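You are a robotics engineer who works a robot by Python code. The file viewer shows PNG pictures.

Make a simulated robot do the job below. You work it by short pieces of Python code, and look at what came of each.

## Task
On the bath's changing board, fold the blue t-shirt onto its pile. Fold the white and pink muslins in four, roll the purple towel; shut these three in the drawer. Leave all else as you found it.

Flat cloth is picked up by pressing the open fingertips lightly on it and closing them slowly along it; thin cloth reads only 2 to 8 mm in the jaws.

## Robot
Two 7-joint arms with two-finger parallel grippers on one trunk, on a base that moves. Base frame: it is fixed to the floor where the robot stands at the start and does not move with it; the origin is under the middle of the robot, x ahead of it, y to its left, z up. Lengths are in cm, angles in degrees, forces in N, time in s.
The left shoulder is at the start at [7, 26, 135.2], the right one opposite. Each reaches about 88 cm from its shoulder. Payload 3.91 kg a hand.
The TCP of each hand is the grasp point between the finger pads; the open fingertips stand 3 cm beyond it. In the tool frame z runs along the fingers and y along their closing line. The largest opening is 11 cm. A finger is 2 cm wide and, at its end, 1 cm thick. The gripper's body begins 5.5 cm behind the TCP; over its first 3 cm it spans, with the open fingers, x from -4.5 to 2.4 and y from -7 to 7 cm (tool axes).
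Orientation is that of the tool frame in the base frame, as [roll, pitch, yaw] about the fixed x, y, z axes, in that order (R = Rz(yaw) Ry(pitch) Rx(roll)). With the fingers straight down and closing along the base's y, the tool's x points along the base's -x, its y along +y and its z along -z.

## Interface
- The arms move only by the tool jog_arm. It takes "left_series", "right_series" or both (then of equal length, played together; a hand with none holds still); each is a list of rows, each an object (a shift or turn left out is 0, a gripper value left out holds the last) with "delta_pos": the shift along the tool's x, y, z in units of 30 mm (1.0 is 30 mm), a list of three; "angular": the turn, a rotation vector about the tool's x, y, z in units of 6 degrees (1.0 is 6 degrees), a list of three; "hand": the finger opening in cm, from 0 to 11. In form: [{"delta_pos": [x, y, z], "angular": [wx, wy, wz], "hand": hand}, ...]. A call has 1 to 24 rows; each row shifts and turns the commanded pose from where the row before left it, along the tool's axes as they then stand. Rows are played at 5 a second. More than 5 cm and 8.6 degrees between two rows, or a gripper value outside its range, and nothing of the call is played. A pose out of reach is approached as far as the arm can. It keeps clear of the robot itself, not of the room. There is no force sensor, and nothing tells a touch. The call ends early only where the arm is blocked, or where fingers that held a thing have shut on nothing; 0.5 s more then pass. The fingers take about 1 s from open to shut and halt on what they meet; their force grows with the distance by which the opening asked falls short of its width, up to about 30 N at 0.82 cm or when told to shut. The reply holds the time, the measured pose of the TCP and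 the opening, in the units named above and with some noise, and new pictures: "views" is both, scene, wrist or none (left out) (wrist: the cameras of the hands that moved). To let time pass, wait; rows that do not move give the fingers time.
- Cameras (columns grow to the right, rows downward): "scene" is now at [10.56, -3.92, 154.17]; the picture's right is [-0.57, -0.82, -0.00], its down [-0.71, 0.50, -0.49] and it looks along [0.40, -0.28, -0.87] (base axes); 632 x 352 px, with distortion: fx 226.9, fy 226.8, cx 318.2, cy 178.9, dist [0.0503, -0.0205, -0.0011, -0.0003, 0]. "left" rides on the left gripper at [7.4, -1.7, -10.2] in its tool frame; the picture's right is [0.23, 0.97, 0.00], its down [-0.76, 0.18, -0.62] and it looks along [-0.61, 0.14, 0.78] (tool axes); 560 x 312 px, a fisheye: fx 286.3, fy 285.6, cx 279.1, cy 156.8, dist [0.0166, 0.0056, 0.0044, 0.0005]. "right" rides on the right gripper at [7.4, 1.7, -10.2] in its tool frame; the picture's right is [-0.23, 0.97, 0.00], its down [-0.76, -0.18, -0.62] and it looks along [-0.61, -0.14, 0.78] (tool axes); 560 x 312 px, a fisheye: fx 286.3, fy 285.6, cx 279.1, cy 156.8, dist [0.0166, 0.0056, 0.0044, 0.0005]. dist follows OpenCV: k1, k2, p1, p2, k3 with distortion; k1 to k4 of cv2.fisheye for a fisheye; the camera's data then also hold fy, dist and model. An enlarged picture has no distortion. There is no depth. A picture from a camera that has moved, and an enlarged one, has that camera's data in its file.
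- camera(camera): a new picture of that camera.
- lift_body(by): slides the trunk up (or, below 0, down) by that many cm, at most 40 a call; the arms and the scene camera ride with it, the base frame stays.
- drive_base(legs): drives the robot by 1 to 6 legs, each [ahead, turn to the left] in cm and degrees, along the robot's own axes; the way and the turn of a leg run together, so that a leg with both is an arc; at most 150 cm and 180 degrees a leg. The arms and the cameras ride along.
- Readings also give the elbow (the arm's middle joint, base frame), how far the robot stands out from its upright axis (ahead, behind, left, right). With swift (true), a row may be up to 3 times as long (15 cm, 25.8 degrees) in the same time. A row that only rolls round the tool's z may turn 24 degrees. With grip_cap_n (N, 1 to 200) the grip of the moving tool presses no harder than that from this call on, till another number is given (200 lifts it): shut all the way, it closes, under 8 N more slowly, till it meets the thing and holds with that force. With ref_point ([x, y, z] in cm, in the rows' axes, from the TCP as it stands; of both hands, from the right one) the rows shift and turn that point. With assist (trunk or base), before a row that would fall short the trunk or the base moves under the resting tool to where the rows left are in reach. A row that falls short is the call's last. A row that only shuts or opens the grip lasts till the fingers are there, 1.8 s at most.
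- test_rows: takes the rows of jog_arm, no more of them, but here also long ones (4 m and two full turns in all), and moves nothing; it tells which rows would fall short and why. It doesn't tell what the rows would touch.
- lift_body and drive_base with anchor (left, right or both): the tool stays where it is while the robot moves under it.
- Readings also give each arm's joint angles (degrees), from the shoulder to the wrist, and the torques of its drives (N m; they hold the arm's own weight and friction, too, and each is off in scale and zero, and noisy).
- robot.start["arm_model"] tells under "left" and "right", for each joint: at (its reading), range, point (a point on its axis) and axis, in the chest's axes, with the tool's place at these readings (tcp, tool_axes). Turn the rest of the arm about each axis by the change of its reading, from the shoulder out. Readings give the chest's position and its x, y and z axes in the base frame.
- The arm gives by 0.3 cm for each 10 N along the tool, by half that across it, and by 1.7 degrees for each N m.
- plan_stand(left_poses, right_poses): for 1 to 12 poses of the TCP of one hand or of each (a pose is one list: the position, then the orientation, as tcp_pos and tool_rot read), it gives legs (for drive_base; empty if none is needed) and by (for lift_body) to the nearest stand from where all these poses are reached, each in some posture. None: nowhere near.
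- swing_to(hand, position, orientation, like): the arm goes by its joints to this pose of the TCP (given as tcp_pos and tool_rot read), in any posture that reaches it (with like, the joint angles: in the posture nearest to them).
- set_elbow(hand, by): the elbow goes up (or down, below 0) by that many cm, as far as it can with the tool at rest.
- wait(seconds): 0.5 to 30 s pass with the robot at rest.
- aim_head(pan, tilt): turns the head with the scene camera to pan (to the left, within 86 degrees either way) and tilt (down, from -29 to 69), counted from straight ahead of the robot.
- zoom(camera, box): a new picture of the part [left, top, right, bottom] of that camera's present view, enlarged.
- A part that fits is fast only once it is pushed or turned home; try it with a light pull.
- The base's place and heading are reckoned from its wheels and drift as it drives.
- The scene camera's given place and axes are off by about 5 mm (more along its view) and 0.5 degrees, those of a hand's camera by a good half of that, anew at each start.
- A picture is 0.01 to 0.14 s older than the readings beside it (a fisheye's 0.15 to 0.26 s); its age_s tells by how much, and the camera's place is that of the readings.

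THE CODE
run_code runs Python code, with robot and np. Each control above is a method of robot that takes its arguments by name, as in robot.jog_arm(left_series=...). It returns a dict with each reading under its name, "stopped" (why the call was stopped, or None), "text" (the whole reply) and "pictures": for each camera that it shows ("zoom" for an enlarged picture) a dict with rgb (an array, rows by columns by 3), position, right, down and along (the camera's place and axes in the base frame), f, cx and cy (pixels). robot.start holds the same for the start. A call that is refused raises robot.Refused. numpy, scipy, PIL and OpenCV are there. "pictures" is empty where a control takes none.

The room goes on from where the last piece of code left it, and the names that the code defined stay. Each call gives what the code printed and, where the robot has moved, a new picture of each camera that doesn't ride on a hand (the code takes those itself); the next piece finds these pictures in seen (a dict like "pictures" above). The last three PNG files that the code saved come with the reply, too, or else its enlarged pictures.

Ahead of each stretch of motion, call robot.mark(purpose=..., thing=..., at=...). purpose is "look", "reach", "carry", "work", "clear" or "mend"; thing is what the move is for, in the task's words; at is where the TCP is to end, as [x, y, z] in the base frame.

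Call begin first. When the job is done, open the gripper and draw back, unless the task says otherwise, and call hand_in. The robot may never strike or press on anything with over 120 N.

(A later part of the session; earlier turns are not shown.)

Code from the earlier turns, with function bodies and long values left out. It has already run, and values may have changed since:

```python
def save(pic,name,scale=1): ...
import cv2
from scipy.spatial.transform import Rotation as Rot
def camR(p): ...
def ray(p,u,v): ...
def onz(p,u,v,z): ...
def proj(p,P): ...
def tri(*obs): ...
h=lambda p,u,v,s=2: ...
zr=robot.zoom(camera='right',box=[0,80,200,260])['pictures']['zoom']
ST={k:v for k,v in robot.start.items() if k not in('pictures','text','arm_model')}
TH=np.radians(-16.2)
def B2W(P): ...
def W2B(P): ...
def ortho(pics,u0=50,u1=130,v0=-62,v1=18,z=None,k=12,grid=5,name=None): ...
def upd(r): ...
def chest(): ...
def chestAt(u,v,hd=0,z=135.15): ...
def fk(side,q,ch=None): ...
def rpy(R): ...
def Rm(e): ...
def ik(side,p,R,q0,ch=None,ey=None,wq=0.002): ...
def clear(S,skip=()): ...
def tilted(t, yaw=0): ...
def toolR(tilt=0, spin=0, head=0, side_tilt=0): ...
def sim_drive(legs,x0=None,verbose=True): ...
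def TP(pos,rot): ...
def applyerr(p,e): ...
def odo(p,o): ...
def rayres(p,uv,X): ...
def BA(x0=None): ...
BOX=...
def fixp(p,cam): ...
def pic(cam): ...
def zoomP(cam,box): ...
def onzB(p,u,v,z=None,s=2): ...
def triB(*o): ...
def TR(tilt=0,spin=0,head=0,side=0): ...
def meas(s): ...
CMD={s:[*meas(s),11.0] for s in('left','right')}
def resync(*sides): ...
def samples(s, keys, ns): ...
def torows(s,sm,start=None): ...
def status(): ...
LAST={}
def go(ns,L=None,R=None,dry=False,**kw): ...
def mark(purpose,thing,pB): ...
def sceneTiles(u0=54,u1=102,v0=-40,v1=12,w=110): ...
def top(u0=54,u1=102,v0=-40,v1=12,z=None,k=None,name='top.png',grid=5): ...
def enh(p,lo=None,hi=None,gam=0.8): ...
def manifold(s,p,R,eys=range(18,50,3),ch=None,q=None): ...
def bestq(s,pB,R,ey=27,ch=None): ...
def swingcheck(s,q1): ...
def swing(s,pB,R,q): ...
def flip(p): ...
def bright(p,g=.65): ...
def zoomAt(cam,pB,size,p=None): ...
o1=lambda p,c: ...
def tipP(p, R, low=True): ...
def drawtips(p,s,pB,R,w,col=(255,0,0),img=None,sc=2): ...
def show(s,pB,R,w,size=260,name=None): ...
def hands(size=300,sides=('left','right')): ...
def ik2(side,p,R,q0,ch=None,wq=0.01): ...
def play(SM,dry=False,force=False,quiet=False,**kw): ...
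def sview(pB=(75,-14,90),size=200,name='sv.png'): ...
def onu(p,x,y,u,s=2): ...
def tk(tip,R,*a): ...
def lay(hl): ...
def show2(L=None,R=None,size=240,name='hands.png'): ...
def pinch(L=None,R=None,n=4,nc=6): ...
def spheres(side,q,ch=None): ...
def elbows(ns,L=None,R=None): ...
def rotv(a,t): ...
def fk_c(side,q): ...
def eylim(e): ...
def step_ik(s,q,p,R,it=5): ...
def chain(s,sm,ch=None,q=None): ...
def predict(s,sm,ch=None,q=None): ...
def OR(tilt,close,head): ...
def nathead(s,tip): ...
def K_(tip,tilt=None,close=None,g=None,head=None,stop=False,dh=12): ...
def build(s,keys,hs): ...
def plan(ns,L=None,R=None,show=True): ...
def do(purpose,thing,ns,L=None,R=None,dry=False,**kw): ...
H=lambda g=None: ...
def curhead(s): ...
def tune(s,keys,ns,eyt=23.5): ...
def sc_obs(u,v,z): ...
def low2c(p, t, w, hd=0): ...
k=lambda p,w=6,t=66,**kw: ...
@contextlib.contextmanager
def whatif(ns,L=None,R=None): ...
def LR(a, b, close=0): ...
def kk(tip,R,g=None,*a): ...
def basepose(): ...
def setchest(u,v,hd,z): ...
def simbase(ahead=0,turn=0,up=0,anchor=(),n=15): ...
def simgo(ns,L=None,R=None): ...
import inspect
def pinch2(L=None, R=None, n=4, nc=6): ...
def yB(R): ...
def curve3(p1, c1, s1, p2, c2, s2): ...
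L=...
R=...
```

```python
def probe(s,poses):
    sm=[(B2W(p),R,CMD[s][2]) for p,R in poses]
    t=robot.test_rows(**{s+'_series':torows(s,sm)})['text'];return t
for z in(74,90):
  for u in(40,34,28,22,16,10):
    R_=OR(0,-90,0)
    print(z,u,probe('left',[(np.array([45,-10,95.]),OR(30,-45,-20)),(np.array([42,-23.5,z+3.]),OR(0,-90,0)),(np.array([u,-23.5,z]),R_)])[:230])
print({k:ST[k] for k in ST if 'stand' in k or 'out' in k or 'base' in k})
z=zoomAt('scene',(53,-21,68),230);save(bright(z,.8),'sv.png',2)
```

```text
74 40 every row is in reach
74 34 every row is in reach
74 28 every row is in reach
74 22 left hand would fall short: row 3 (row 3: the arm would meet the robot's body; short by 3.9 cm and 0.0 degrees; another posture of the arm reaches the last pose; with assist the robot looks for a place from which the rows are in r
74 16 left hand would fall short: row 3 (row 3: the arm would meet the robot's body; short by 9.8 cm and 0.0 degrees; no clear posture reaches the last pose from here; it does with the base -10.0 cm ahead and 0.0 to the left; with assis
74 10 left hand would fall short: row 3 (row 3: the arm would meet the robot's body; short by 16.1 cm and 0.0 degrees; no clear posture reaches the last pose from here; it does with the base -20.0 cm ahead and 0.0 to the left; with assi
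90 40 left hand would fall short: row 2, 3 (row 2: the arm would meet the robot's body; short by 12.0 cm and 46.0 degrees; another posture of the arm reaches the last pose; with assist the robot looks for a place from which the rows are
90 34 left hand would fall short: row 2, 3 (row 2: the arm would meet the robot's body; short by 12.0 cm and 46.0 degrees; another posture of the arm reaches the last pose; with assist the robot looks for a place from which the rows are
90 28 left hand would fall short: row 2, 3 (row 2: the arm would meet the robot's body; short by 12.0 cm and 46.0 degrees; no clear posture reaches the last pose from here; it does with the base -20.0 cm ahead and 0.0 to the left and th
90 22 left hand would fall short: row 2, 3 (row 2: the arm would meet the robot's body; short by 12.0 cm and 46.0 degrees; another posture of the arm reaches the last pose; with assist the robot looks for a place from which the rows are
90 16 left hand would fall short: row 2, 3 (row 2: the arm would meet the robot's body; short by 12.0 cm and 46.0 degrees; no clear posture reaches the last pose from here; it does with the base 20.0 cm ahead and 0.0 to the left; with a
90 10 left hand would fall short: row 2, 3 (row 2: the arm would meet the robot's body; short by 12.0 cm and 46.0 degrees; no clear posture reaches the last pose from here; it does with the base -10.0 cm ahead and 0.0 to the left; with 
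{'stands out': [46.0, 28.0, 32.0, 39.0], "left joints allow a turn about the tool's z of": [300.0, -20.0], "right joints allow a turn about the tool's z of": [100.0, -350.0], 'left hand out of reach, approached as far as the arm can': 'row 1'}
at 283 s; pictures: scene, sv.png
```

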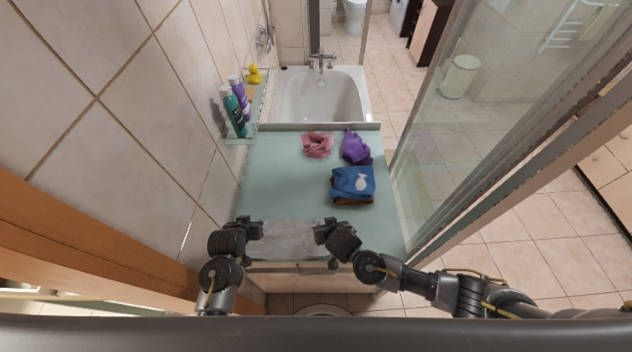

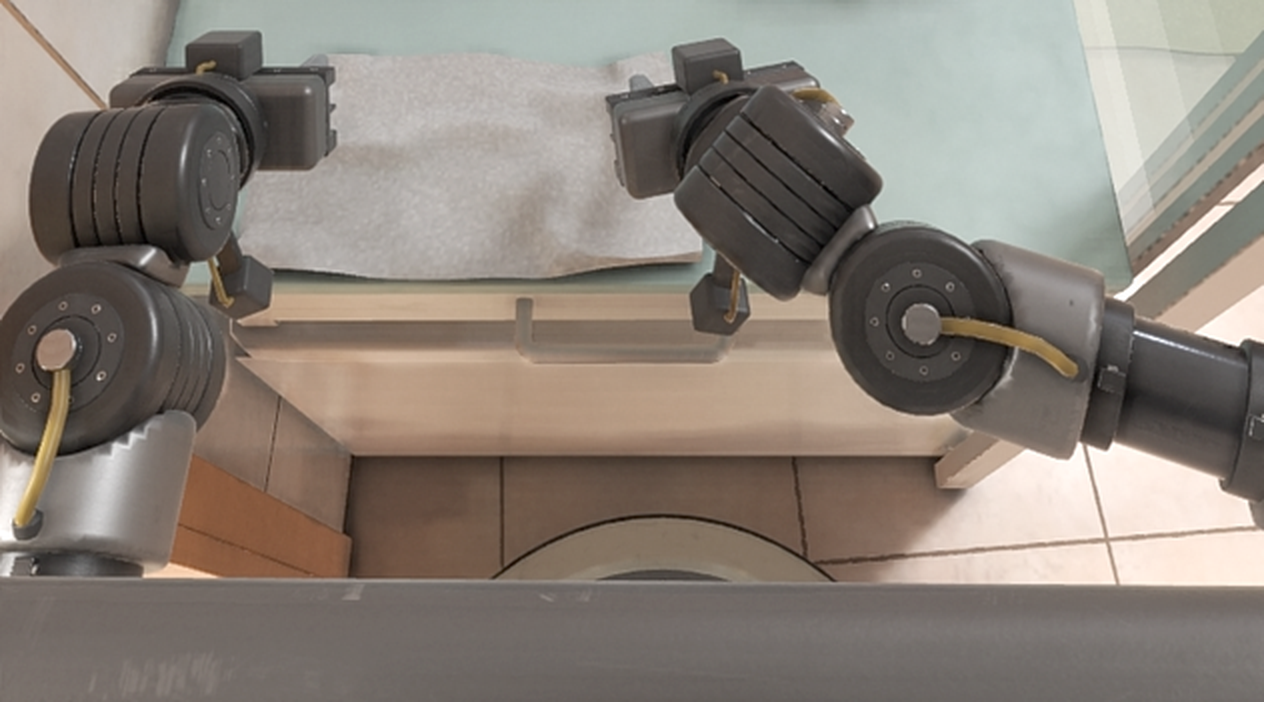

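```python
def onuB(p,x,y,u,s=2):
    a=onzB(p,x,y,80,s);b=onzB(p,x,y,60,s);return (a+(b-a)*(u-a[0])/(b[0]-a[0])).round(1)
for x,y in((600,293),(400,321),(278,322),(600,360),(525,300)): print(x,y,onuB(z,x,y,56))
```

```text
600 293 [ 56.  -19.1  73.1]
400 321 [56.  -4.1 65.5]
278 322 [56.   5.  65.3]
600 360 [ 56.  -18.3  52.8]
525 300 [ 56.  -13.8  71.3]
at 283 s; pictures: none, as the robot has not moved
```

```python
def barR(a,b,cam):
    # fingers lean a ahead and b to the left; jaws close across a bar that runs along v; cam=+1: camera on the left
    zt=np.array([np.sin(np.radians(a))*np.cos(np.radians(b)),np.sin(np.radians(b)),-np.cos(np.radians(a))*np.cos(np.radians(b))])
    xt=np.array([0,cam,0.]);xt=xt-zt*(xt@zt);xt/=np.linalg.norm(xt);yt=np.cross(zt,xt)
    return Rot.from_euler('z',TH).as_matrix()@np.stack([xt,yt,zt],1)
def stepq(s,pB,R,ch,ey=23):
    q,e=bestq(s,pB,R,ey=ey,ch=ch);c,C=ch;E=C.T@(fk(s,q,ch)[2][3]-c)
    return '%s e%.1f ey%.0f ex%.0f'%(np.round(q).astype(int).tolist(),e,abs(E[1]),E[0])
for ur,zt in((20.3,142.66),(8,142.66),(8,135),(0,132)):
    ch=chestAt(ur,-23.5,0,zt);print('== base',ur,zt)
    for nm,tip,t,hd in(('pinch',[65,-10.7,80],50,0),('lift',[60,-8,97],50,0),('over',[48,-1,84],50,0),('lay',[48,-15,68],50,0)):
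        R_=OR(t,0,hd);print(' L',nm,stepq('left',tipP(tip,R_),R_,ch))
    for cam in(1,-1):
      for nm,tip,a,b in(('grasp',[53.7,-22,70],45,20),('open',[25.5,-22,69.4],20,20)):
        R_=barR(a,b,cam);print(' R',cam,nm,stepq('right',tipP(tip,R_,False),R_,ch,25))
```

```text
== base 20.3 142.66
 L pinch [-13, -3, -26, 87, 27, -24, -2] e0.0 ey23 ex1
 L lift [-22, -2, -32, 128, 49, -47, -32] e0.0 ey23 ex-5
 L over [-44, -4, -3, 112, 3, -18, -5] e0.0 ey23 ex-17
 L lay [-15, -2, -53, 53, 47, -1, 27] e0.0 ey22 ex-1
 R 1 grasp [-6, 1, -57, 59, 25, -8, 123] e0.0 ey24 ex5
 R 1 open [-35, 2, -48, 75, 20, -18, 112] e0.0 ey25 ex-13
 R -1 grasp [-6, 1, -58, 59, 25, -8, -57] e0.0 ey24 ex5
 R -1 open [-35, 2, -48, 75, 20, -18, -68] e0.0 ey25 ex-13
== base 8 142.66
 L pinch [5, -3, -26, 70, 23, -27, 7] e0.0 ey23 ex13
 L lift [-4, -3, -27, 113, 42, -55, -22] e0.0 ey23 ex7
 L over [-26, -4, -3, 106, 5, -30, -6] e0.0 ey23 ex-7
 L lay [0, -2, -58, 45, 42, -11, 35] e0.0 ey22 ex9
 R 1 grasp [12, -1, -65, 43, 19, -10, 140] e0.0 ey22 ex16
 R 1 open [-23, 2, -45, 78, 13, -30, 116] e0.0 ey25 ex-6
 R -1 grasp [12, -1, -65, 43, 19, -10, -40] e0.0 ey22 ex16
 R -1 open [-23, 2, -45, 78, 13, -30, -64] e0.0 ey25 ex-6
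== base 8 135
 L pinch [3, -3, -26, 87, 27, -40, -2] e0.0 ey23 ex12
 L lift [7, -7, -33, 123, 83, -63, -61] e0.1 ey20 ex14
 L over [-28, -4, -5, 121, 8, -43, -9] e0.0 ey23 ex-8
 L lay [-12, -1, -40, 76, 37, -17, 8] e0.0 ey23 ex2
 R 1 grasp [1, 2, -46, 72, 14, -25, 117] e0.0 ey25 ex10
 R 1 open [-31, 1, -42, 97, 17, -42, 104] e0.0 ey25 ex-11
 R -1 grasp [1, 2, -47, 72, 14, -25, -62] e0.0 ey25 ex10
 R -1 open [-31, 1, -42, 97, 17, -42, -76] e0.0 ey25 ex-11
== base 0 132
 L pinch [15, -3, -25, 78, 23, -44, 3] e0.0 ey23 ex19
 L lift [21, -2, -35, 110, 81, -72, -50] e0.0 ey23 ex23
 L over [-15, -4, -6, 118, 12, -53, -11] e0.0 ey23 ex0
 L lay [-3, -1, -40, 75, 35, -26, 9] e0.0 ey23 ex7
 R 1 grasp [12, 1, -46, 68, 8, -29, 124] e0.0 ey25 ex17
 R 1 open [-22, 1, -41, 101, 14, -54, 109] e0.0 ey25 ex-5
 R -1 grasp [12, 1, -46, 68, 8, -29, -56] e0.0 ey25 ex17
 R -1 open [-22, 1, -41, 101, 14, -54, -71] e0.0 ey25 ex-5
at 283 s; pictures: none, as the robot has not moved
```

```python
RB=barR(52,20,-1);zB=W2B(RB[:,2]);print(zB)
tipG=np.array([53.7,-21.5,69.95])
pre=tipG-4.5*zB
Rm=Rot.from_matrix([CMD['right'][1],RB]);from scipy.spatial.transform import Slerp
sl=Slerp([0,1],Rm);print(np.degrees((Rm[1]*Rm[0].inv()).magnitude()))
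KR=[(tipP([52,-24.5,85],sl(.5).as_matrix(),False),sl(.5).as_matrix(),3),(tipP(pre+[-0.5,0,2.5],RB,False),sl(.92).as_matrix(),2.6),(tipP(pre,RB,False),RB,2.6)]
BOX0=dict(BOX)
elbows([7,6,3],None,KR)
go([7,6,3],R=KR,dry=True)
```

```text
[ 0.74  0.34 -0.58]
87.71676286872602
right ey [33, 33, 31, 32, 31, 30, 28, 27] J5 [31, 54, 78, 77, 74, 68, 63, 60] {'post': (3.4, 5)} 0.0
rows 16 max step 2.5 cm 7.3 deg
  right q [14, 5, -122, 56, 59, -34, -19] ikerr 0.00 dq 16 maxJ5 78 elb [ 35. -50. 105.] {'post': (3.4, 5)}
  test: every row is in reach
at 283 s; pictures: scene
```

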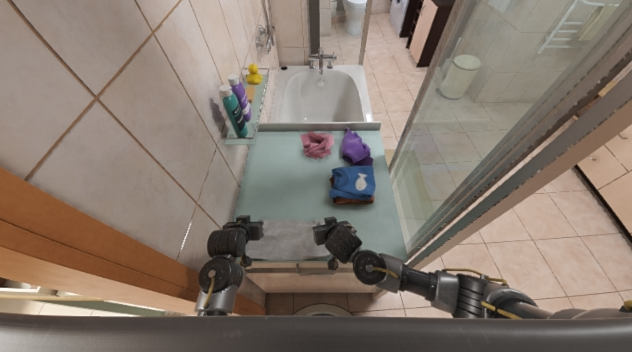

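```python
for b,h1,t1 in((20,48,36),(28,48,36),(28,42,30),(32,50,40)):
    RB=barR(50,b,-1);zB=W2B(RB[:,2]);pre=tipG-4.5*zB
    R1=OR(t1,45,h1)
    KR=[(tipP([54,-24,87],R1),R1,3),(tipP(pre+[-1.5,-0.5,4],RB,False),barR(45,b+2,-1),2.6),(tipP(pre,RB,False),RB,2.6)]
    elbows([6,7,3],None,KR);Q,e,w=predict('right',samples('right',KR,[6,7,3]));print(np.round(Q[-1]),W2B(fk('right',Q[-1])[2][3]).round())
```

```text
right ey [34, 36, 39, 40, 39, 36, 33, 29] J5 [22, 13, 1, -1, 27, 48, 54, 55] {} 0.0
[  10.    8. -109.   61.   54.  -28.  -27.] [ 33. -52. 105.]
right ey [34, 36, 39, 40, 40, 38, 36, 32] J5 [22, 13, 2, -2, 22, 38, 45, 46] {} 0.01
[   9.   12. -103.   63.   47.  -16.  -27.] [ 32. -55. 105.]
right ey [33, 35, 36, 38, 38, 37, 34, 31] J5 [22, 11, -3, -3, 31, 48, 52, 53] {} 0.0
[  16.   10. -119.   61.   53.  -25.  -16.] [ 36. -54. 106.]
right ey [34, 37, 40, 42, 41, 40, 37, 34] J5 [22, 15, 6, 3, 19, 32, 39, 41] {} 0.01
[  8.  14. -98.  63.  42.  -9. -28.] [ 32. -56. 106.]
at 283 s; pictures: none, as the robot has not moved
```

```python
RB=barR(52,20,-1);zB=W2B(RB[:,2]);pre=tipG-4.5*zB
for off in([-3,-1,9],[-4,-1,7],[-2,-1,10]):
    pB=tipP(pre+off,RB,False);q,e=bestq('right',pB,RB,ey=24);print(off,e);swingcheck('right',q)
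    q0=np.array(ST['right_joint angles']);T=[]
    for t in np.linspace(0,1,9):
        p,R_,_,_=fk('right',q0+(q-q0)*t);T.append([W2B(p+R_@np.array([0,y,3])).round(0)[[0,2]].tolist() for y in(2.5,-2.5)])
    print(T)
```

```text
[-3, -1, 9] 0.0019911691724483925
right q [-32.  -1. -34.  94.  14.  -9. -90.] elb [  9. -47. 109.] {'board': (3.8, 16, np.float64(0.5))} path [[63.0, -25.0, 90.0], [60.0, -22.0, 89.0], [57.0, -21.0, 87.0], [54.0, -21.0, 86.0], [50.0, -22.0, 85.0], [45.0, -25.0, 83.0]]
[[[64.0, 88.0], [66.0, 87.0]], [[62.0, 87.0], [64.0, 87.0]], [[60.0, 86.0], [63.0, 86.0]], [[57.0, 85.0], [61.0, 86.0]], [[55.0, 84.0], [59.0, 86.0]], [[53.0, 83.0], [57.0, 85.0]], [[51.0, 82.0], [55.0, 85.0]], [[49.0, 81.0], [52.0, 84.0]], [[46.0, 80.0], [49.0, 84.0]]]
[-4, -1, 7] 0.0021722809245445667
right q [-32.  -1. -34.  89.  14.  -5. -88.] elb [ 10. -47. 109.] {'board': (2.7, 16, np.float64(0.5))} path [[63.0, -25.0, 90.0], [60.0, -22.0, 88.0], [57.0, -21.0, 86.0], [54.0, -21.0, 85.0], [49.0, -22.0, 83.0], [44.0, -25.0, 81.0]]
[[[64.0, 88.0], [66.0, 87.0]], [[62.0, 87.0], [64.0, 86.0]], [[60.0, 85.0], [63.0, 86.0]], [[58.0, 84.0], [61.0, 85.0]], [[56.0, 83.0], [59.0, 84.0]], [[53.0, 81.0], [57.0, 84.0]], [[51.0, 80.0], [54.0, 83.0]], [[48.0, 79.0], [51.0, 82.0]], [[45.0, 78.0], [48.0, 82.0]]]
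[-2, -1, 10] 0.001915608564095343
right q [-32.  -1. -34.  96.  14. -11. -90.] elb [  9. -47. 109.] {} path [[63.0, -25.0, 90.0], [60.0, -22.0, 89.0], [57.0, -20.0, 88.0], [54.0, -21.0, 87.0], [51.0, -22.0, 86.0], [46.0, -25.0, 84.0]]
[[[64.0, 88.0], [66.0, 87.0]], [[62.0, 87.0], [64.0, 87.0]], [[60.0, 86.0], [63.0, 87.0]], [[58.0, 85.0], [61.0, 86.0]], [[56.0, 85.0], [59.0, 86.0]], [[54.0, 84.0], [57.0, 86.0]], [[52.0, 83.0], [55.0, 86.0]], [[49.0, 82.0], [53.0, 85.0]], [[47.0, 81.0], [50.0, 85.0]]]
at 283 s; pictures: none, as the robot has not moved
```

```python
pB=tipP(pre+[-2,-1,10],RB,False);q,e=bestq('right',pB,RB,ey=24)
mark('reach','drawer',tipP(pre,RB,False))
swing('right',pB,RB,q)
go([5],R=[(tipP(pre,RB,False),RB,2.7)])
zr=zoomAt('right',(53,-21.5,70.5),280);LAST['right']=zr
im=cv2.resize(bright(zr,.9),None,fx=1.6,fy=1.6)
for P,col in(([[52.6,-14.2,70.8],[52.6,-27.6,70.8]],(255,0,0)),([[56,-10,65.4],[56,-32,65.4]],(0,255,0))):
    cv2.polylines(im,[((proj(zr,B2W(P))+.5)*1.6).astype(np.int32)],False,col,1,cv2.LINE_AA)
save(im,'hands.png')
sview((53,-21,70),120)
```

```text
Traceback (most recent call last):
  File "code127", line 3, in <module>
    swing('right',pB,RB,q)
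    ~~~~~^^^^^^^^^^^^^^^^^
  File "code21", line 20, in swing
    CMD[s][0],CMD[s][1]=B2W(pB),R;status()
                                  ~~~~~~^^
  File "code17", line 48, in status
    p,R=meas(s);dp=W2B(p)-W2B(CMD[s][0]);dr=Rot.from_matrix(R@CMD[s][1].T).as_rotvec(degrees=True)
        ~~~~^^^
  File "code17", line 12, in meas
    def meas(s): return np.array(ST[s+'_tcp_pos'],float),Rm(ST[s+'_tool_rot'])
                                                         ~~^^^^^^^^^^^^^^^^^^^
TypeError: 'scipy.spatial.transform._rotation.Rotation' object is not callable
at 286 s; pictures: scene
```

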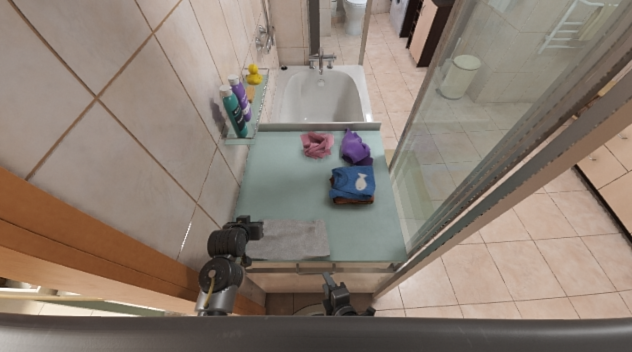

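```python
def Rm(r): return Rot.from_euler('xyz',r,degrees=True).as_matrix()
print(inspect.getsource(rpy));status()
import types
gl=globals();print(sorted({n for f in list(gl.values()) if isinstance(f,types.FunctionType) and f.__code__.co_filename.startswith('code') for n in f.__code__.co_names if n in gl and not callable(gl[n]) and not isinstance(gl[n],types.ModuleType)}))
go([5],R=[(tipP(pre,RB,False),RB,2.7)])
zr=zoomAt('right',(53,-21.5,70.5),280);LAST['right']=zr
im=cv2.resize(bright(zr,.9),None,fx=1.6,fy=1.6)
for P_,col in(([[52.6,-14.2,70.8],[52.6,-27.6,70.8]],(255,0,0)),([[56,-10,65.4],[56,-32,65.4]],(0,255,0))):
    cv2.polylines(im,[((proj(zr,B2W(P_))+.5)*1.6).astype(np.int32)],False,col,1,cv2.LINE_AA)
save(im,'hands.png')
_=sview((53,-21,70),120)
```

```text
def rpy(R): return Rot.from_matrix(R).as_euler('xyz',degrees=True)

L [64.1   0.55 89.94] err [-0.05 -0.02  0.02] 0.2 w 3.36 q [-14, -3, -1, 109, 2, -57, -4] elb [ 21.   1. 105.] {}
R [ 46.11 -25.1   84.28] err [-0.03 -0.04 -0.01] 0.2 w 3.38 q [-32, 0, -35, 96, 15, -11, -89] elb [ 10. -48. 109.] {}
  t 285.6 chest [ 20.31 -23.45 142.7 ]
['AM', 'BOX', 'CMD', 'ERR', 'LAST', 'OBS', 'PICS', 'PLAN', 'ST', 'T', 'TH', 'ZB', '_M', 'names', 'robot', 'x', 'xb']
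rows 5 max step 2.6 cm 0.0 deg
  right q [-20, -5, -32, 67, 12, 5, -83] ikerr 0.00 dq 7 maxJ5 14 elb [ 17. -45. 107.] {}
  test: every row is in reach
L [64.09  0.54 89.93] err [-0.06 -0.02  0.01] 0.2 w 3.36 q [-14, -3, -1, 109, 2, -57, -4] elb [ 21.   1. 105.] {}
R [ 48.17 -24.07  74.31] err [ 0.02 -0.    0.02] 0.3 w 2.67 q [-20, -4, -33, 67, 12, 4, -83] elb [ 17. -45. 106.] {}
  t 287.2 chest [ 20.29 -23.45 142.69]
at 287 s; pictures: scene, hands.png, sv.png
```

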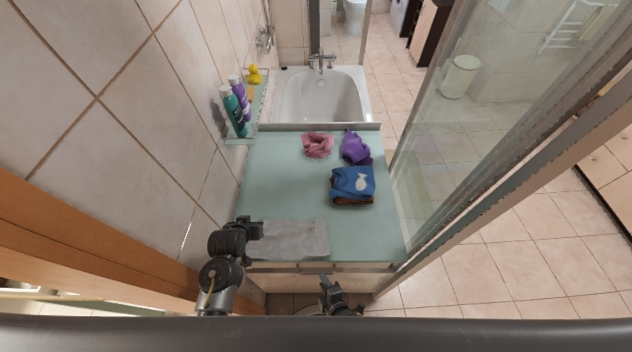

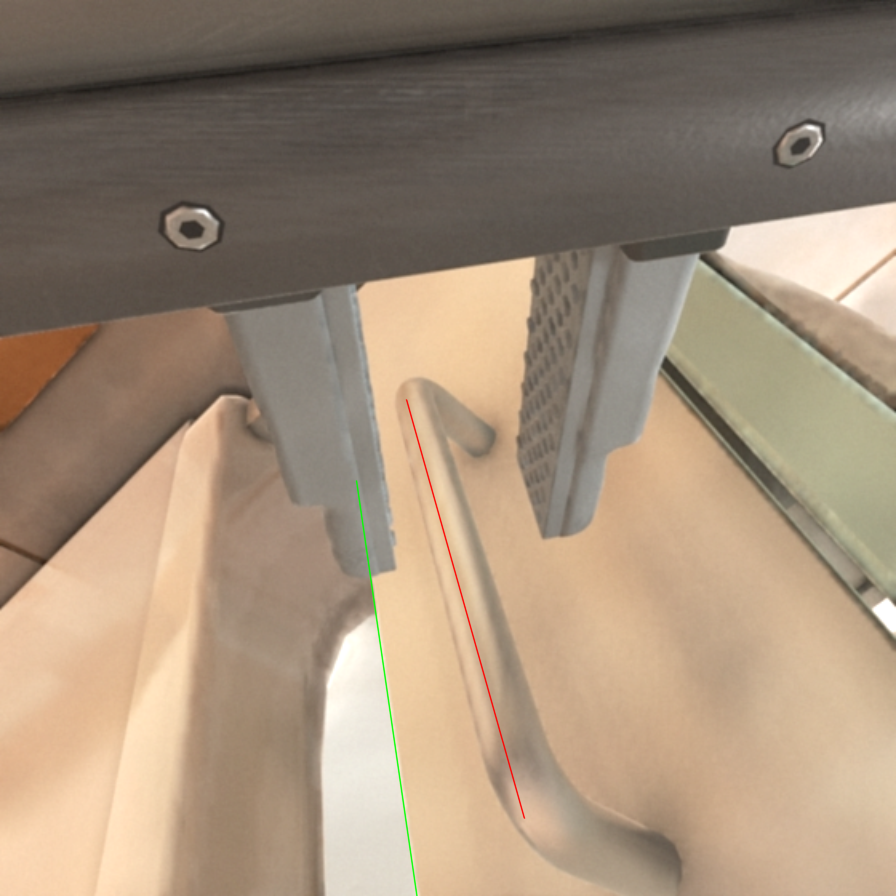

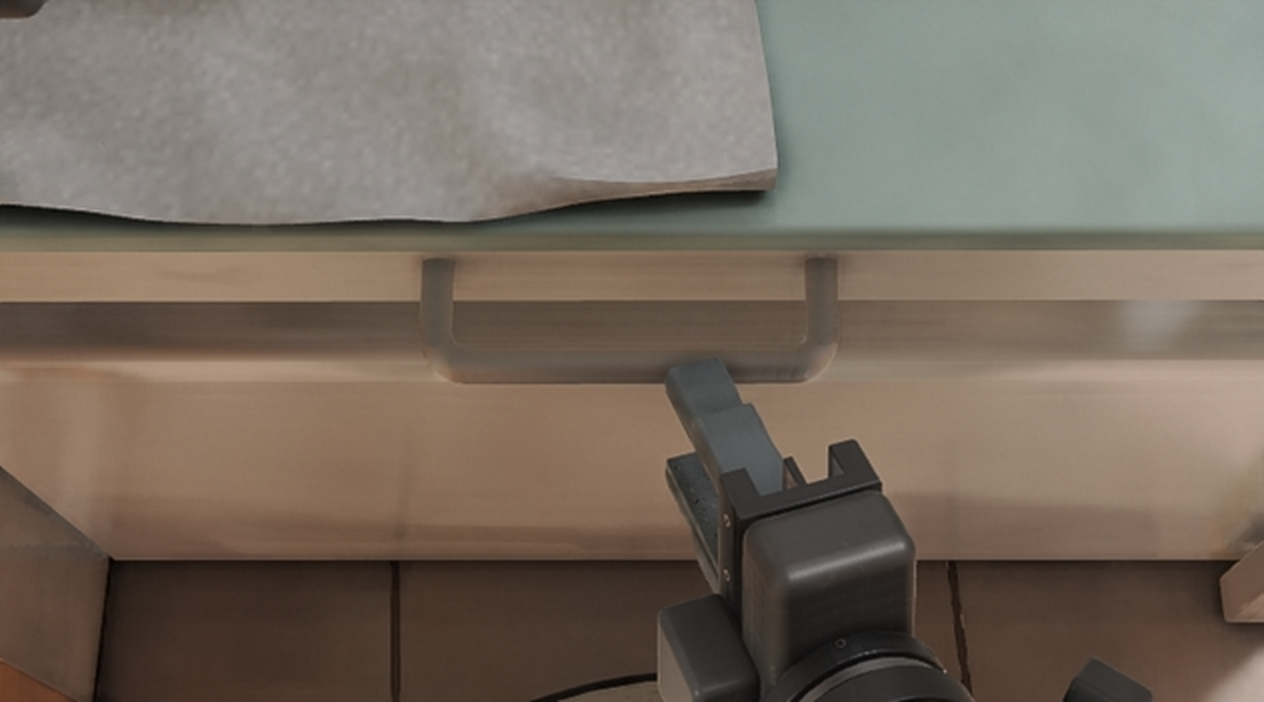

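```python
BOX.pop('handle',None)
bar=np.array([52.7,-22,70.9])
def onbar(du,a,b=20,d=1.5):
    R_=barR(a,b,-1);return tipP(bar+[du,0,0]+d*W2B(R_[:,2]),R_,False),R_
mark('reach','drawer',onbar(0,52)[0])
go([4,3,1],R=[(*onbar(0,52),2.7,'s'),(None,None,0),(None,None,0)],grip_cap_n=25)
mark('work','drawer',onbar(-16,32)[0])
go([4,8],R=[(*onbar(-3,52),0),(*onbar(-16,32),0)])
_=sview((48,-21,70),230)
```

```text
rows 8 max step 1.5 cm 0.0 deg
  right q [-11, -7, -36, 53, 15, 8, -77] ikerr 0.00 dq 4 maxJ5 15 elb [ 22. -43. 106.] {}
  test: every row is in reach
L [64.1   0.55 89.93] err [-0.05 -0.02  0.01] 0.2 w 3.36 q [-14, -3, -1, 109, 2, -57, -4] elb [ 21.   1. 105.] {}
R [ 51.57 -22.55  71.78] err [-0.02 -0.04  0.01] 0.3 w 1.17 q [-13, -8, -32, 54, 12, 8, -81] elb [ 22. -43. 106.] {}
  t 289.5 chest [ 20.31 -23.45 142.69]
rows 12 max step 2.0 cm 3.5 deg
  right q [-29, -3, -37, 73, 15, -12, -78] ikerr 0.01 dq 4 maxJ5 16 elb [ 11. -45. 109.] {}
  test: every row is in reach
L [64.2   0.53 89.88] err [ 0.05 -0.03 -0.04] 0.3 w 3.36 q [-14, -3, -1, 109, 2, -57, -4] elb [ 21.   1. 105.] {}
R [ 36.9  -22.59  72.24] err [ 0.95 -0.08  0.14] 1.1 w 1.2 q [-30, -5, -34, 73, 13, -11, -81] elb [ 11. -44. 109.] {}
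  t 292.3 chest [ 20.48 -23.46 142.7 ]
at 292 s; pictures: scene, sv.png
```

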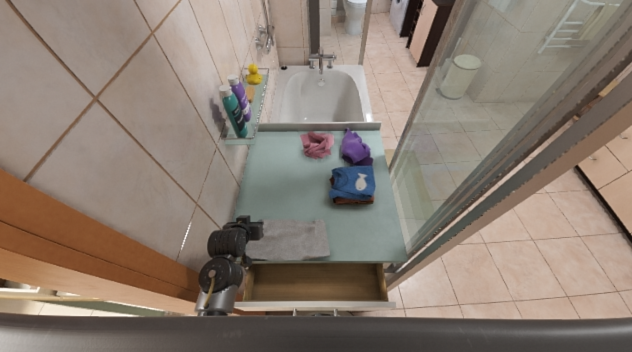

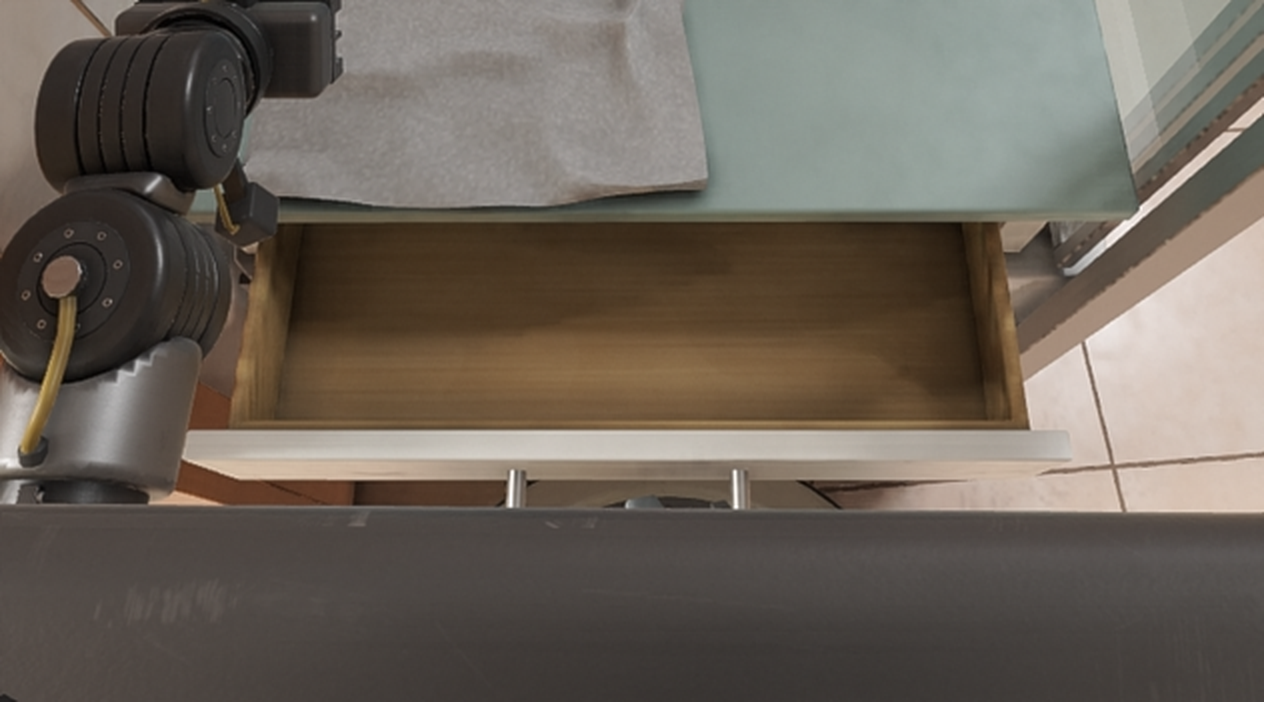

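```python
print(LAST['r']['text'])
S=LAST['sv']
for nm,x,y,zz in(('front top outer',620,459,76.5),('front top inner',620,431,76.5),('L end',187,432,76.5),('R end',1070,432,76.5),('floor L near',278,419,67),('floor L far',303,226,67),('floor R near',988,419,67),('floor R far',963,226,67),('wall R top',1028,425,75),('wall L top',231,425,75)):
    print(nm,onzB(S,x,y,zz).round(1))
zr=flip(pic('right'));save(bright(zr,.9),'hands.png',2.2)
```

```text
time_s: 292.3
left_tcp_pos: [61.8, -17.4, 89.88]
left_tool_rot: [-178.6, 37.8, 164.4]
left_width: 3.36
left_joint angles: [-13.8, -2.9, -0.7, 108.9, 2.5, -57.2, -3.5]
left_joint torques: [2.98, -0.65, -0.28, 9.61, 0.1, 0.83, -0.15]
left_elbow: [20.7, -5.4, 105.3]
right_tcp_pos: [29.13, -31.99, 72.24]
right_tool_rot: [-145.5, 16.2, -95.2]
right_width: 1.2
right_joint angles: [-29.5, -5.0, -34.2, 72.7, 13.3, -10.8, -81.2]
right_joint torques: [-16.31, -4.43, -5.35, -1.11, -1.86, -3.01, 0.48]
right_elbow: [-1.8, -45.7, 108.8]
right joints allow a turn about the tool's z of: [10.0, -180.0]
trunk travel left (down, up): [-93.7, 0.3]
robot x, y, heading: [12.8, -28.04, -16.1]
stands out: [46.0, 28.0, 32.0, 32.0]
chest position: [13.12, -28.24, 142.7]
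chest axes: [[0.9598, -0.2806, -0.0012], [0.2806, 0.9598, 0.0001], [0.0012, -0.0004, 1.0]]
head pan, tilt: [-0.1, 55.0]
front top outer [ 41.4 -20.4  76.5]
front top inner [ 42.8 -20.4  76.5]
L end [42.7  5.8 76.5]
R end [ 42.8 -47.4  76.5]
floor L near [44.6  3.  67. ]
floor L far [57.2  3.3 67. ]
floor R near [ 44.7 -44.7  67. ]
floor R far [ 57.2 -44.8  67. ]
wall R top [ 43.4 -45.3  75. ]
wall L top [43.3  3.7 75. ]
at 292 s; pictures: hands.png
```

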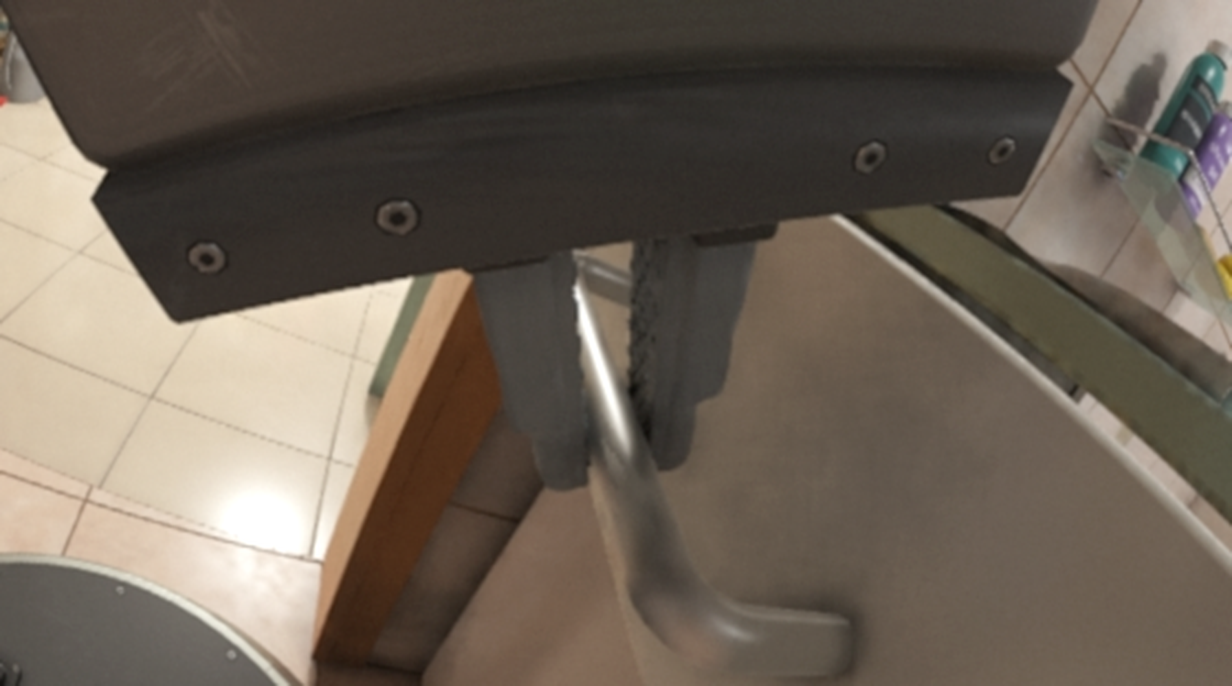

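```python
mark('work','drawer',onbar(-17.3,31)[0])
go([3],R=[(*onbar(-17.3,31),0)],quiet=True);print(ST['right_joint torques'])
```

```text
L [64.22  0.53 89.88] err [ 0.07 -0.04 -0.04] 0.3 w 3.36 q [-14, -3, -1, 109, 2, -57, -4] elb [ 21.   1. 105.] {}
R [ 35.66 -22.6   72.25] err [ 0.99 -0.09  0.14] 1.4 w 1.17 q [-31, -5, -34, 73, 14, -11, -81] elb [ 10. -44. 109.] {}
  t 293.1 chest [ 20.51 -23.47 142.69]
[-17.25, -4.31, -5.6, -1.19, -1.78, -3.2, 0.49]
at 293 s; pictures: scene
```

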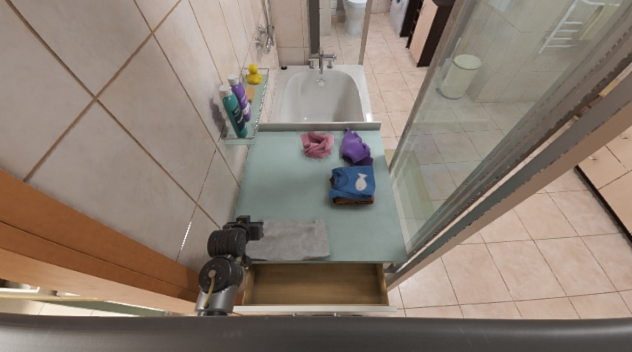

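```python
mark('work','drawer',onbar(-29,14)[0])
for du,a_ in((-21.3,26),(-25.2,20),(-29,14)):
    go([3],R=[(*onbar(du,a_,18),0)],quiet=True)
    lag=W2B(meas('right')[0])[0]-W2B(CMD['right'][0])[0];print(du,'lag',round(lag,2),ST['right_joint torques'])
    if lag>1.4 or ST['right_width']>1.5: break
_=sview((48,-21,70),230)
```

```text
L [64.23  0.51 89.87] err [ 0.07 -0.06 -0.05] 0.3 w 3.36 q [-14, -3, -1, 109, 2, -57, -4] elb [ 21.   1. 105.] {}
R [ 31.75 -22.62  72.35] err [ 0.98 -0.16  0.17] 1.1 w 1.2 q [-7, 10, -95, 71, 44, -34, -35] elb [ 22. -53. 105.] {}
  t 295.5 chest [ 20.51 -23.5  142.68]
-21.3 lag 0.98 [-14.67, -4.1, -6.61, 5.59, -2.96, -1.38, 0.37]
L [64.22  0.5  89.87] err [ 0.07 -0.07 -0.05] 0.3 w 3.36 q [-14, -3, -1, 109, 2, -57, -4] elb [ 21.   1. 105.] {}
R [ 27.84 -22.64  72.46] err [ 0.83 -0.18  0.22] 1.4 w 1.2 q [1, 9, -114, 73, 44, -46, -18] elb [ 27. -53. 105.] {}
  t 297.2 chest [ 20.52 -23.52 142.63]
-25.2 lag 0.83 [-13.13, -4.74, -5.51, 8.25, -2.92, 0.24, 0.47]
L [64.23  0.51 89.87] err [ 0.07 -0.06 -0.05] 0.3 w 3.36 q [-14, -3, -1, 109, 2, -57, -4] elb [ 21.   1. 105.] {}
R [ 24.26 -22.64  72.51] err [ 0.9  -0.18  0.23] 1.4 w 1.2 q [6, 8, -123, 76, 37, -52, -2] elb [ 29. -52. 105.] {}
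  t 298.6 chest [ 20.52 -23.51 142.69]
-29 lag 0.9 [-13.01, -5.32, -4.85, 8.84, -2.61, 1.22, 0.47]
at 299 s; pictures: scene, sv.png
```

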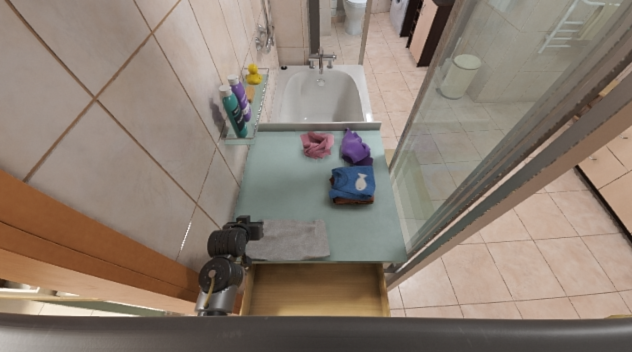

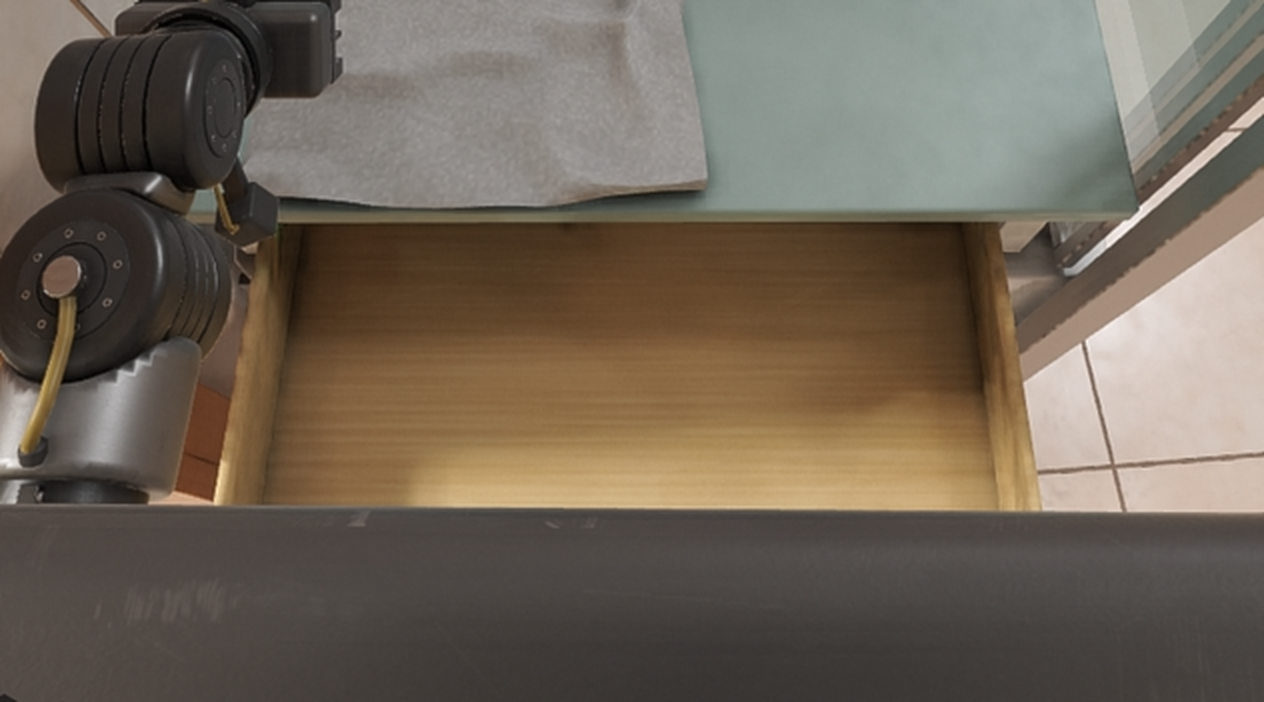

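```python
zr=flip(pic('right'));save(bright(zr,.9),'hands.png',2.2)
go([3],R=[(*onbar(-32,10,18),0)],dry=True)
```

```text
rows 3 max step 1.2 cm 1.7 deg
  right q [3, 9, -121, 76, 32, -51, 1] ikerr 0.01 dq 2 maxJ5 35 elb [ 28. -53. 105.] {}
  test: right hand would fall short: row 2, 3 (row 2: the arm would meet the robot's body; short by 1.2 cm and 2.0 degrees; no clear posture reaches the last pose from here; it does with the base -10.0 cm ahead and 0.0 to the left; it does with the tool turned by [-8.0, 13.0, 1.0] degrees about the base axes; with assist the robot looks for a place from which the rows are in reach)
at 299 s; pictures: scene, hands.png
```

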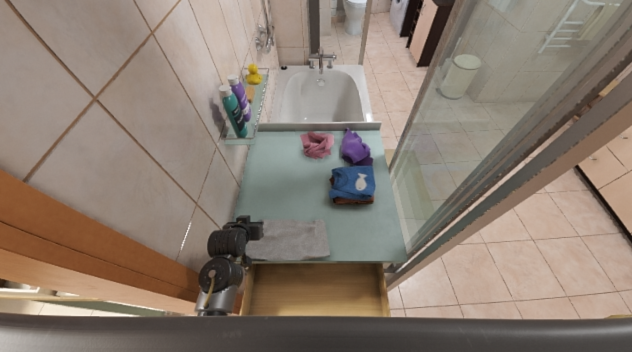

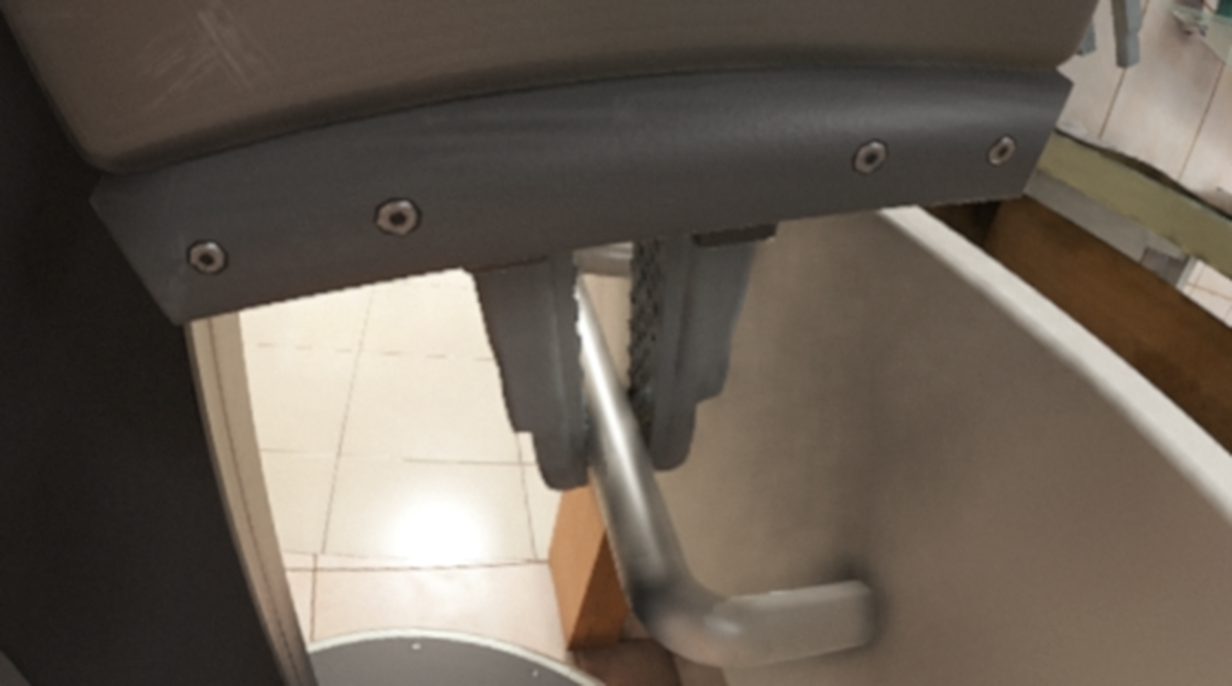

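```python
for du,a_ in((-32,0),(-31.5,0),(-31,2)):
    if go([3],R=[(*onbar(du,a_,18),0)],dry=True): break
mark('work','drawer',onbar(du,a_)[0])
go([3],R=[(*onbar(du,a_,18),0)],quiet=True)
lag=W2B(meas('right')[0])[0]-W2B(CMD['right'][0])[0];print(du,'lag',round(lag,2),ST['right_joint torques'])
```

```text
rows 3 max step 1.1 cm 5.8 deg
  right q [3, 12, -109, 80, 11, -50, 9] ikerr 0.00 dq 11 maxJ5 29 elb [ 28. -55. 105.] {}
  test: every row is in reach
STOPPED: stopped in row 3 (right hand): the arm was blocked; the commanded pose is now the measured one []
L [63.83  0.57 90.03] err [-0.33  0.    0.11] 0.2 w 3.36 q [-14, -3, -1, 109, 2, -57, -4] elb [ 21.   1. 105.] {}
R [ 24.39 -22.63  72.66] err [0. 0. 0.] 0.0 w 1.22 q [5, 13, -109, 81, 15, -51, 6] elb [ 29. -55. 105.] {}
  t 299.9 chest [ 19.95 -23.41 142.66]
Traceback (most recent call last):
  File "code134", line 4, in <module>
    go([3],R=[(*onbar(du,a_,18),0)],quiet=True)
    ~~^^^^^^^^^^^^^^^^^^^^^^^^^^^^^^^^^^^^^^^^^
  File "code17", line 75, in go
    return play(SM,dry,**kw)
  File "code28", line 39, in play
    resync(*SM);status();raise RuntimeError('stopped')
                         ^^^^^^^^^^^^^^^^^^^^^^^^^^^^^
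RuntimeError: stopped
at 300 s; pictures: scene
```

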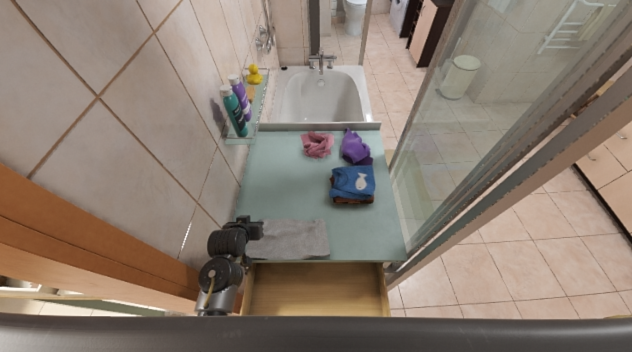

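```python
print(LAST['r']['text']);zr=flip(pic('right'));save(bright(zr,.9),'hands.png',2.2);print(CMD['right'][2],W2B(CMD['right'][1][:,2]))
```

```text
time_s: 299.9
left_tcp_pos: [61.45, -17.26, 90.03]
left_tool_rot: [-178.6, 37.9, 164.4]
left_width: 3.36
left_joint angles: [-13.8, -2.9, -0.7, 109.1, 2.5, -57.4, -3.5]
left_joint torques: [3.59, -0.66, -0.29, 9.76, -0.02, 0.97, -0.13]
left_elbow: [20.5, -5.4, 105.2]
right_tcp_pos: [17.11, -28.54, 72.66]
right_tool_rot: [-175.1, 17.7, -105.7]
right_width: 1.22
right_joint angles: [5.0, 12.8, -108.8, 81.4, 14.9, -51.3, 5.5]
right_joint torques: [-10.56, -3.95, -5.41, 8.79, -2.29, 0.66, 0.57]
right_elbow: [12.9, -61.0, 105.2]
right joints allow a turn about the tool's z of: [30.0, -230.0]
trunk travel left (down, up): [-93.7, 0.3]
robot x, y, heading: [12.83, -28.1, -16.2]
stands out: [46.0, 28.0, 32.0, 39.0]
chest position: [12.63, -28.05, 142.66]
chest axes: [[0.9599, -0.2805, 0.0019], [0.2805, 0.9599, -0.0003], [-0.0018, 0.0008, 1.0]]
head pan, tilt: [-0.1, 55.0]
stopped in row 3 (right hand): the arm was blocked; the commanded pose is now the measured one
1.22 [ 0.08  0.3  -0.95]
at 300 s; pictures: hands.png
```

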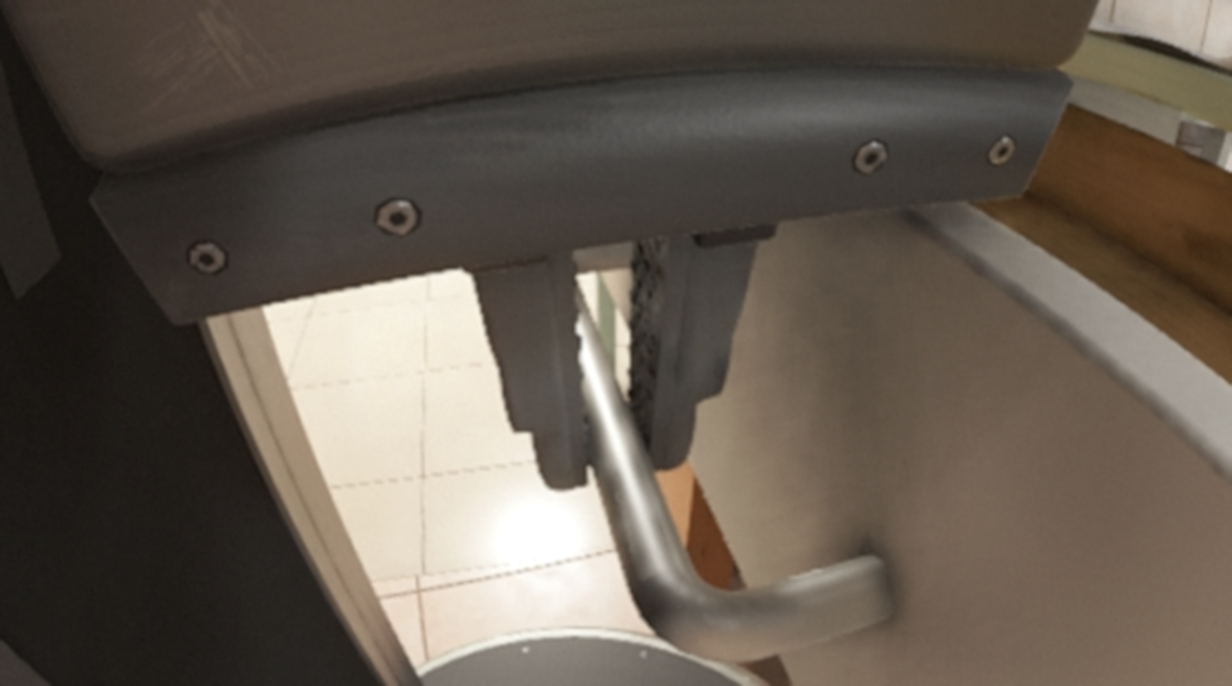

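```python
BOX.update({'dfront':([28,-47.6,65],[30.7,6,76.5]),'dleft':([30,2.6,65],[56,3.9,75.3]),'dright':([30,-45.5,65],[56,-44.2,75.3]),'dfloor':([30,-45,64],[56,3.5,67])})
CMD['right'][2]=0
p0=W2B(CMD['right'][0]);R0_=CMD['right'][1];RD=OR(40,0,0)
KR=[(p0,None,2.2,'s'),(p0-5*W2B(R0_[:,2])+[0.3,0,0],None,2.4),(p0+[6,-7,14],barR(10,16,-1),3)]
KL=[(None,None,4),(tipP([65.3,-3,87],OR(39,0,-2)),OR(39,0,-2),5.5),(tipP([63.6,-10.6,84.5],RD),RD,6.5)]
mark('clear','drawer',KR[-1][0])
ok=go([3,3,6],L=KL,R=KR,dry=True)
```

```text
rows 12 max step 2.5 cm 1.3 deg
  left q [-15, -8, -22, 101, 32, -44, -17] ikerr 0.00 dq 5 maxJ5 32 elb [ 20.  -4. 106.] {}
  right q [24, 20, -133, 117, 56, -74, -17] ikerr 0.01 dq 8 maxJ5 56 elb [ 40. -60. 109.] {'dfront': (1.3, 14)}
  test: every row is in reach
at 300 s; pictures: scene
```

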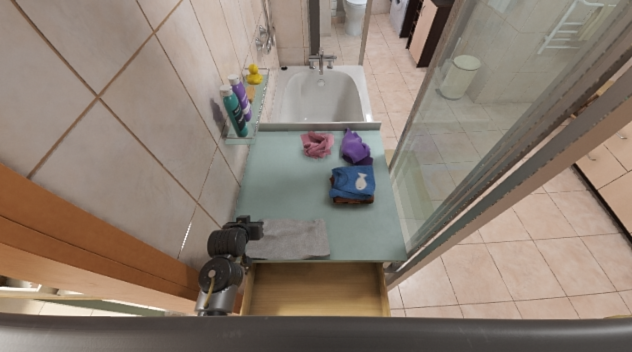

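```python
for hm in(-2,-10,-18,8):
    Rk=OR(39,0,hm)
    KL=[(None,None,4),(tipP([65.3,-4,87],Rk),Rk,5.5),(tipP([63.6,-10.6,84.5],RD),RD,6.5)]
    elbows([2,4,5],KL,None)
KR=[(p0,None,2.2,'s'),(p0-5*W2B(R0_[:,2])+[0.3,0,0],None,2.4),(p0+[2,-4,11],barR(6,17,-1),3)]
elbows([2,4,5],None,KR)
with whatif([2,4,5],None,KR):
    Rp=OR(35,10,10);pP=tipP([54,-43,93],Rp);q,e=bestq('right',pP,Rp,ey=24);swingcheck('right',q)
```

```text
left ey [24, 24, 23, 21, 20, 20] J5 [2, 4, 12, 20, 27, 32] {} 0.01
left ey [24, 24, 23, 21, 20, 20] J5 [2, 0, -5, 3, 21, 32] {} 0.01
left ey [24, 24, 23, 21, 20, 20] J5 [2, -3, -22, -15, 15, 32] {} 0.01
left ey [24, 24, 22, 20, 20, 20] J5 [2, 8, 31, 38, 35, 32] {} 0.0
right ey [31, 32, 34, 35, 36, 37] J5 [15, 15, 19, 23, 28, 33] {'dfront': (1.3, 14)} 0.01
right q [-30.  -2. -10. 131.  10. -67. -15.] elb [ 11. -47. 108.] {} path [[26.0, -27.0, 84.0], [33.0, -18.0, 90.0], [41.0, -16.0, 95.0], [49.0, -20.0, 98.0], [53.0, -30.0, 98.0], [52.0, -43.0, 96.0]]
at 300 s; pictures: none, as the robot has not moved
```

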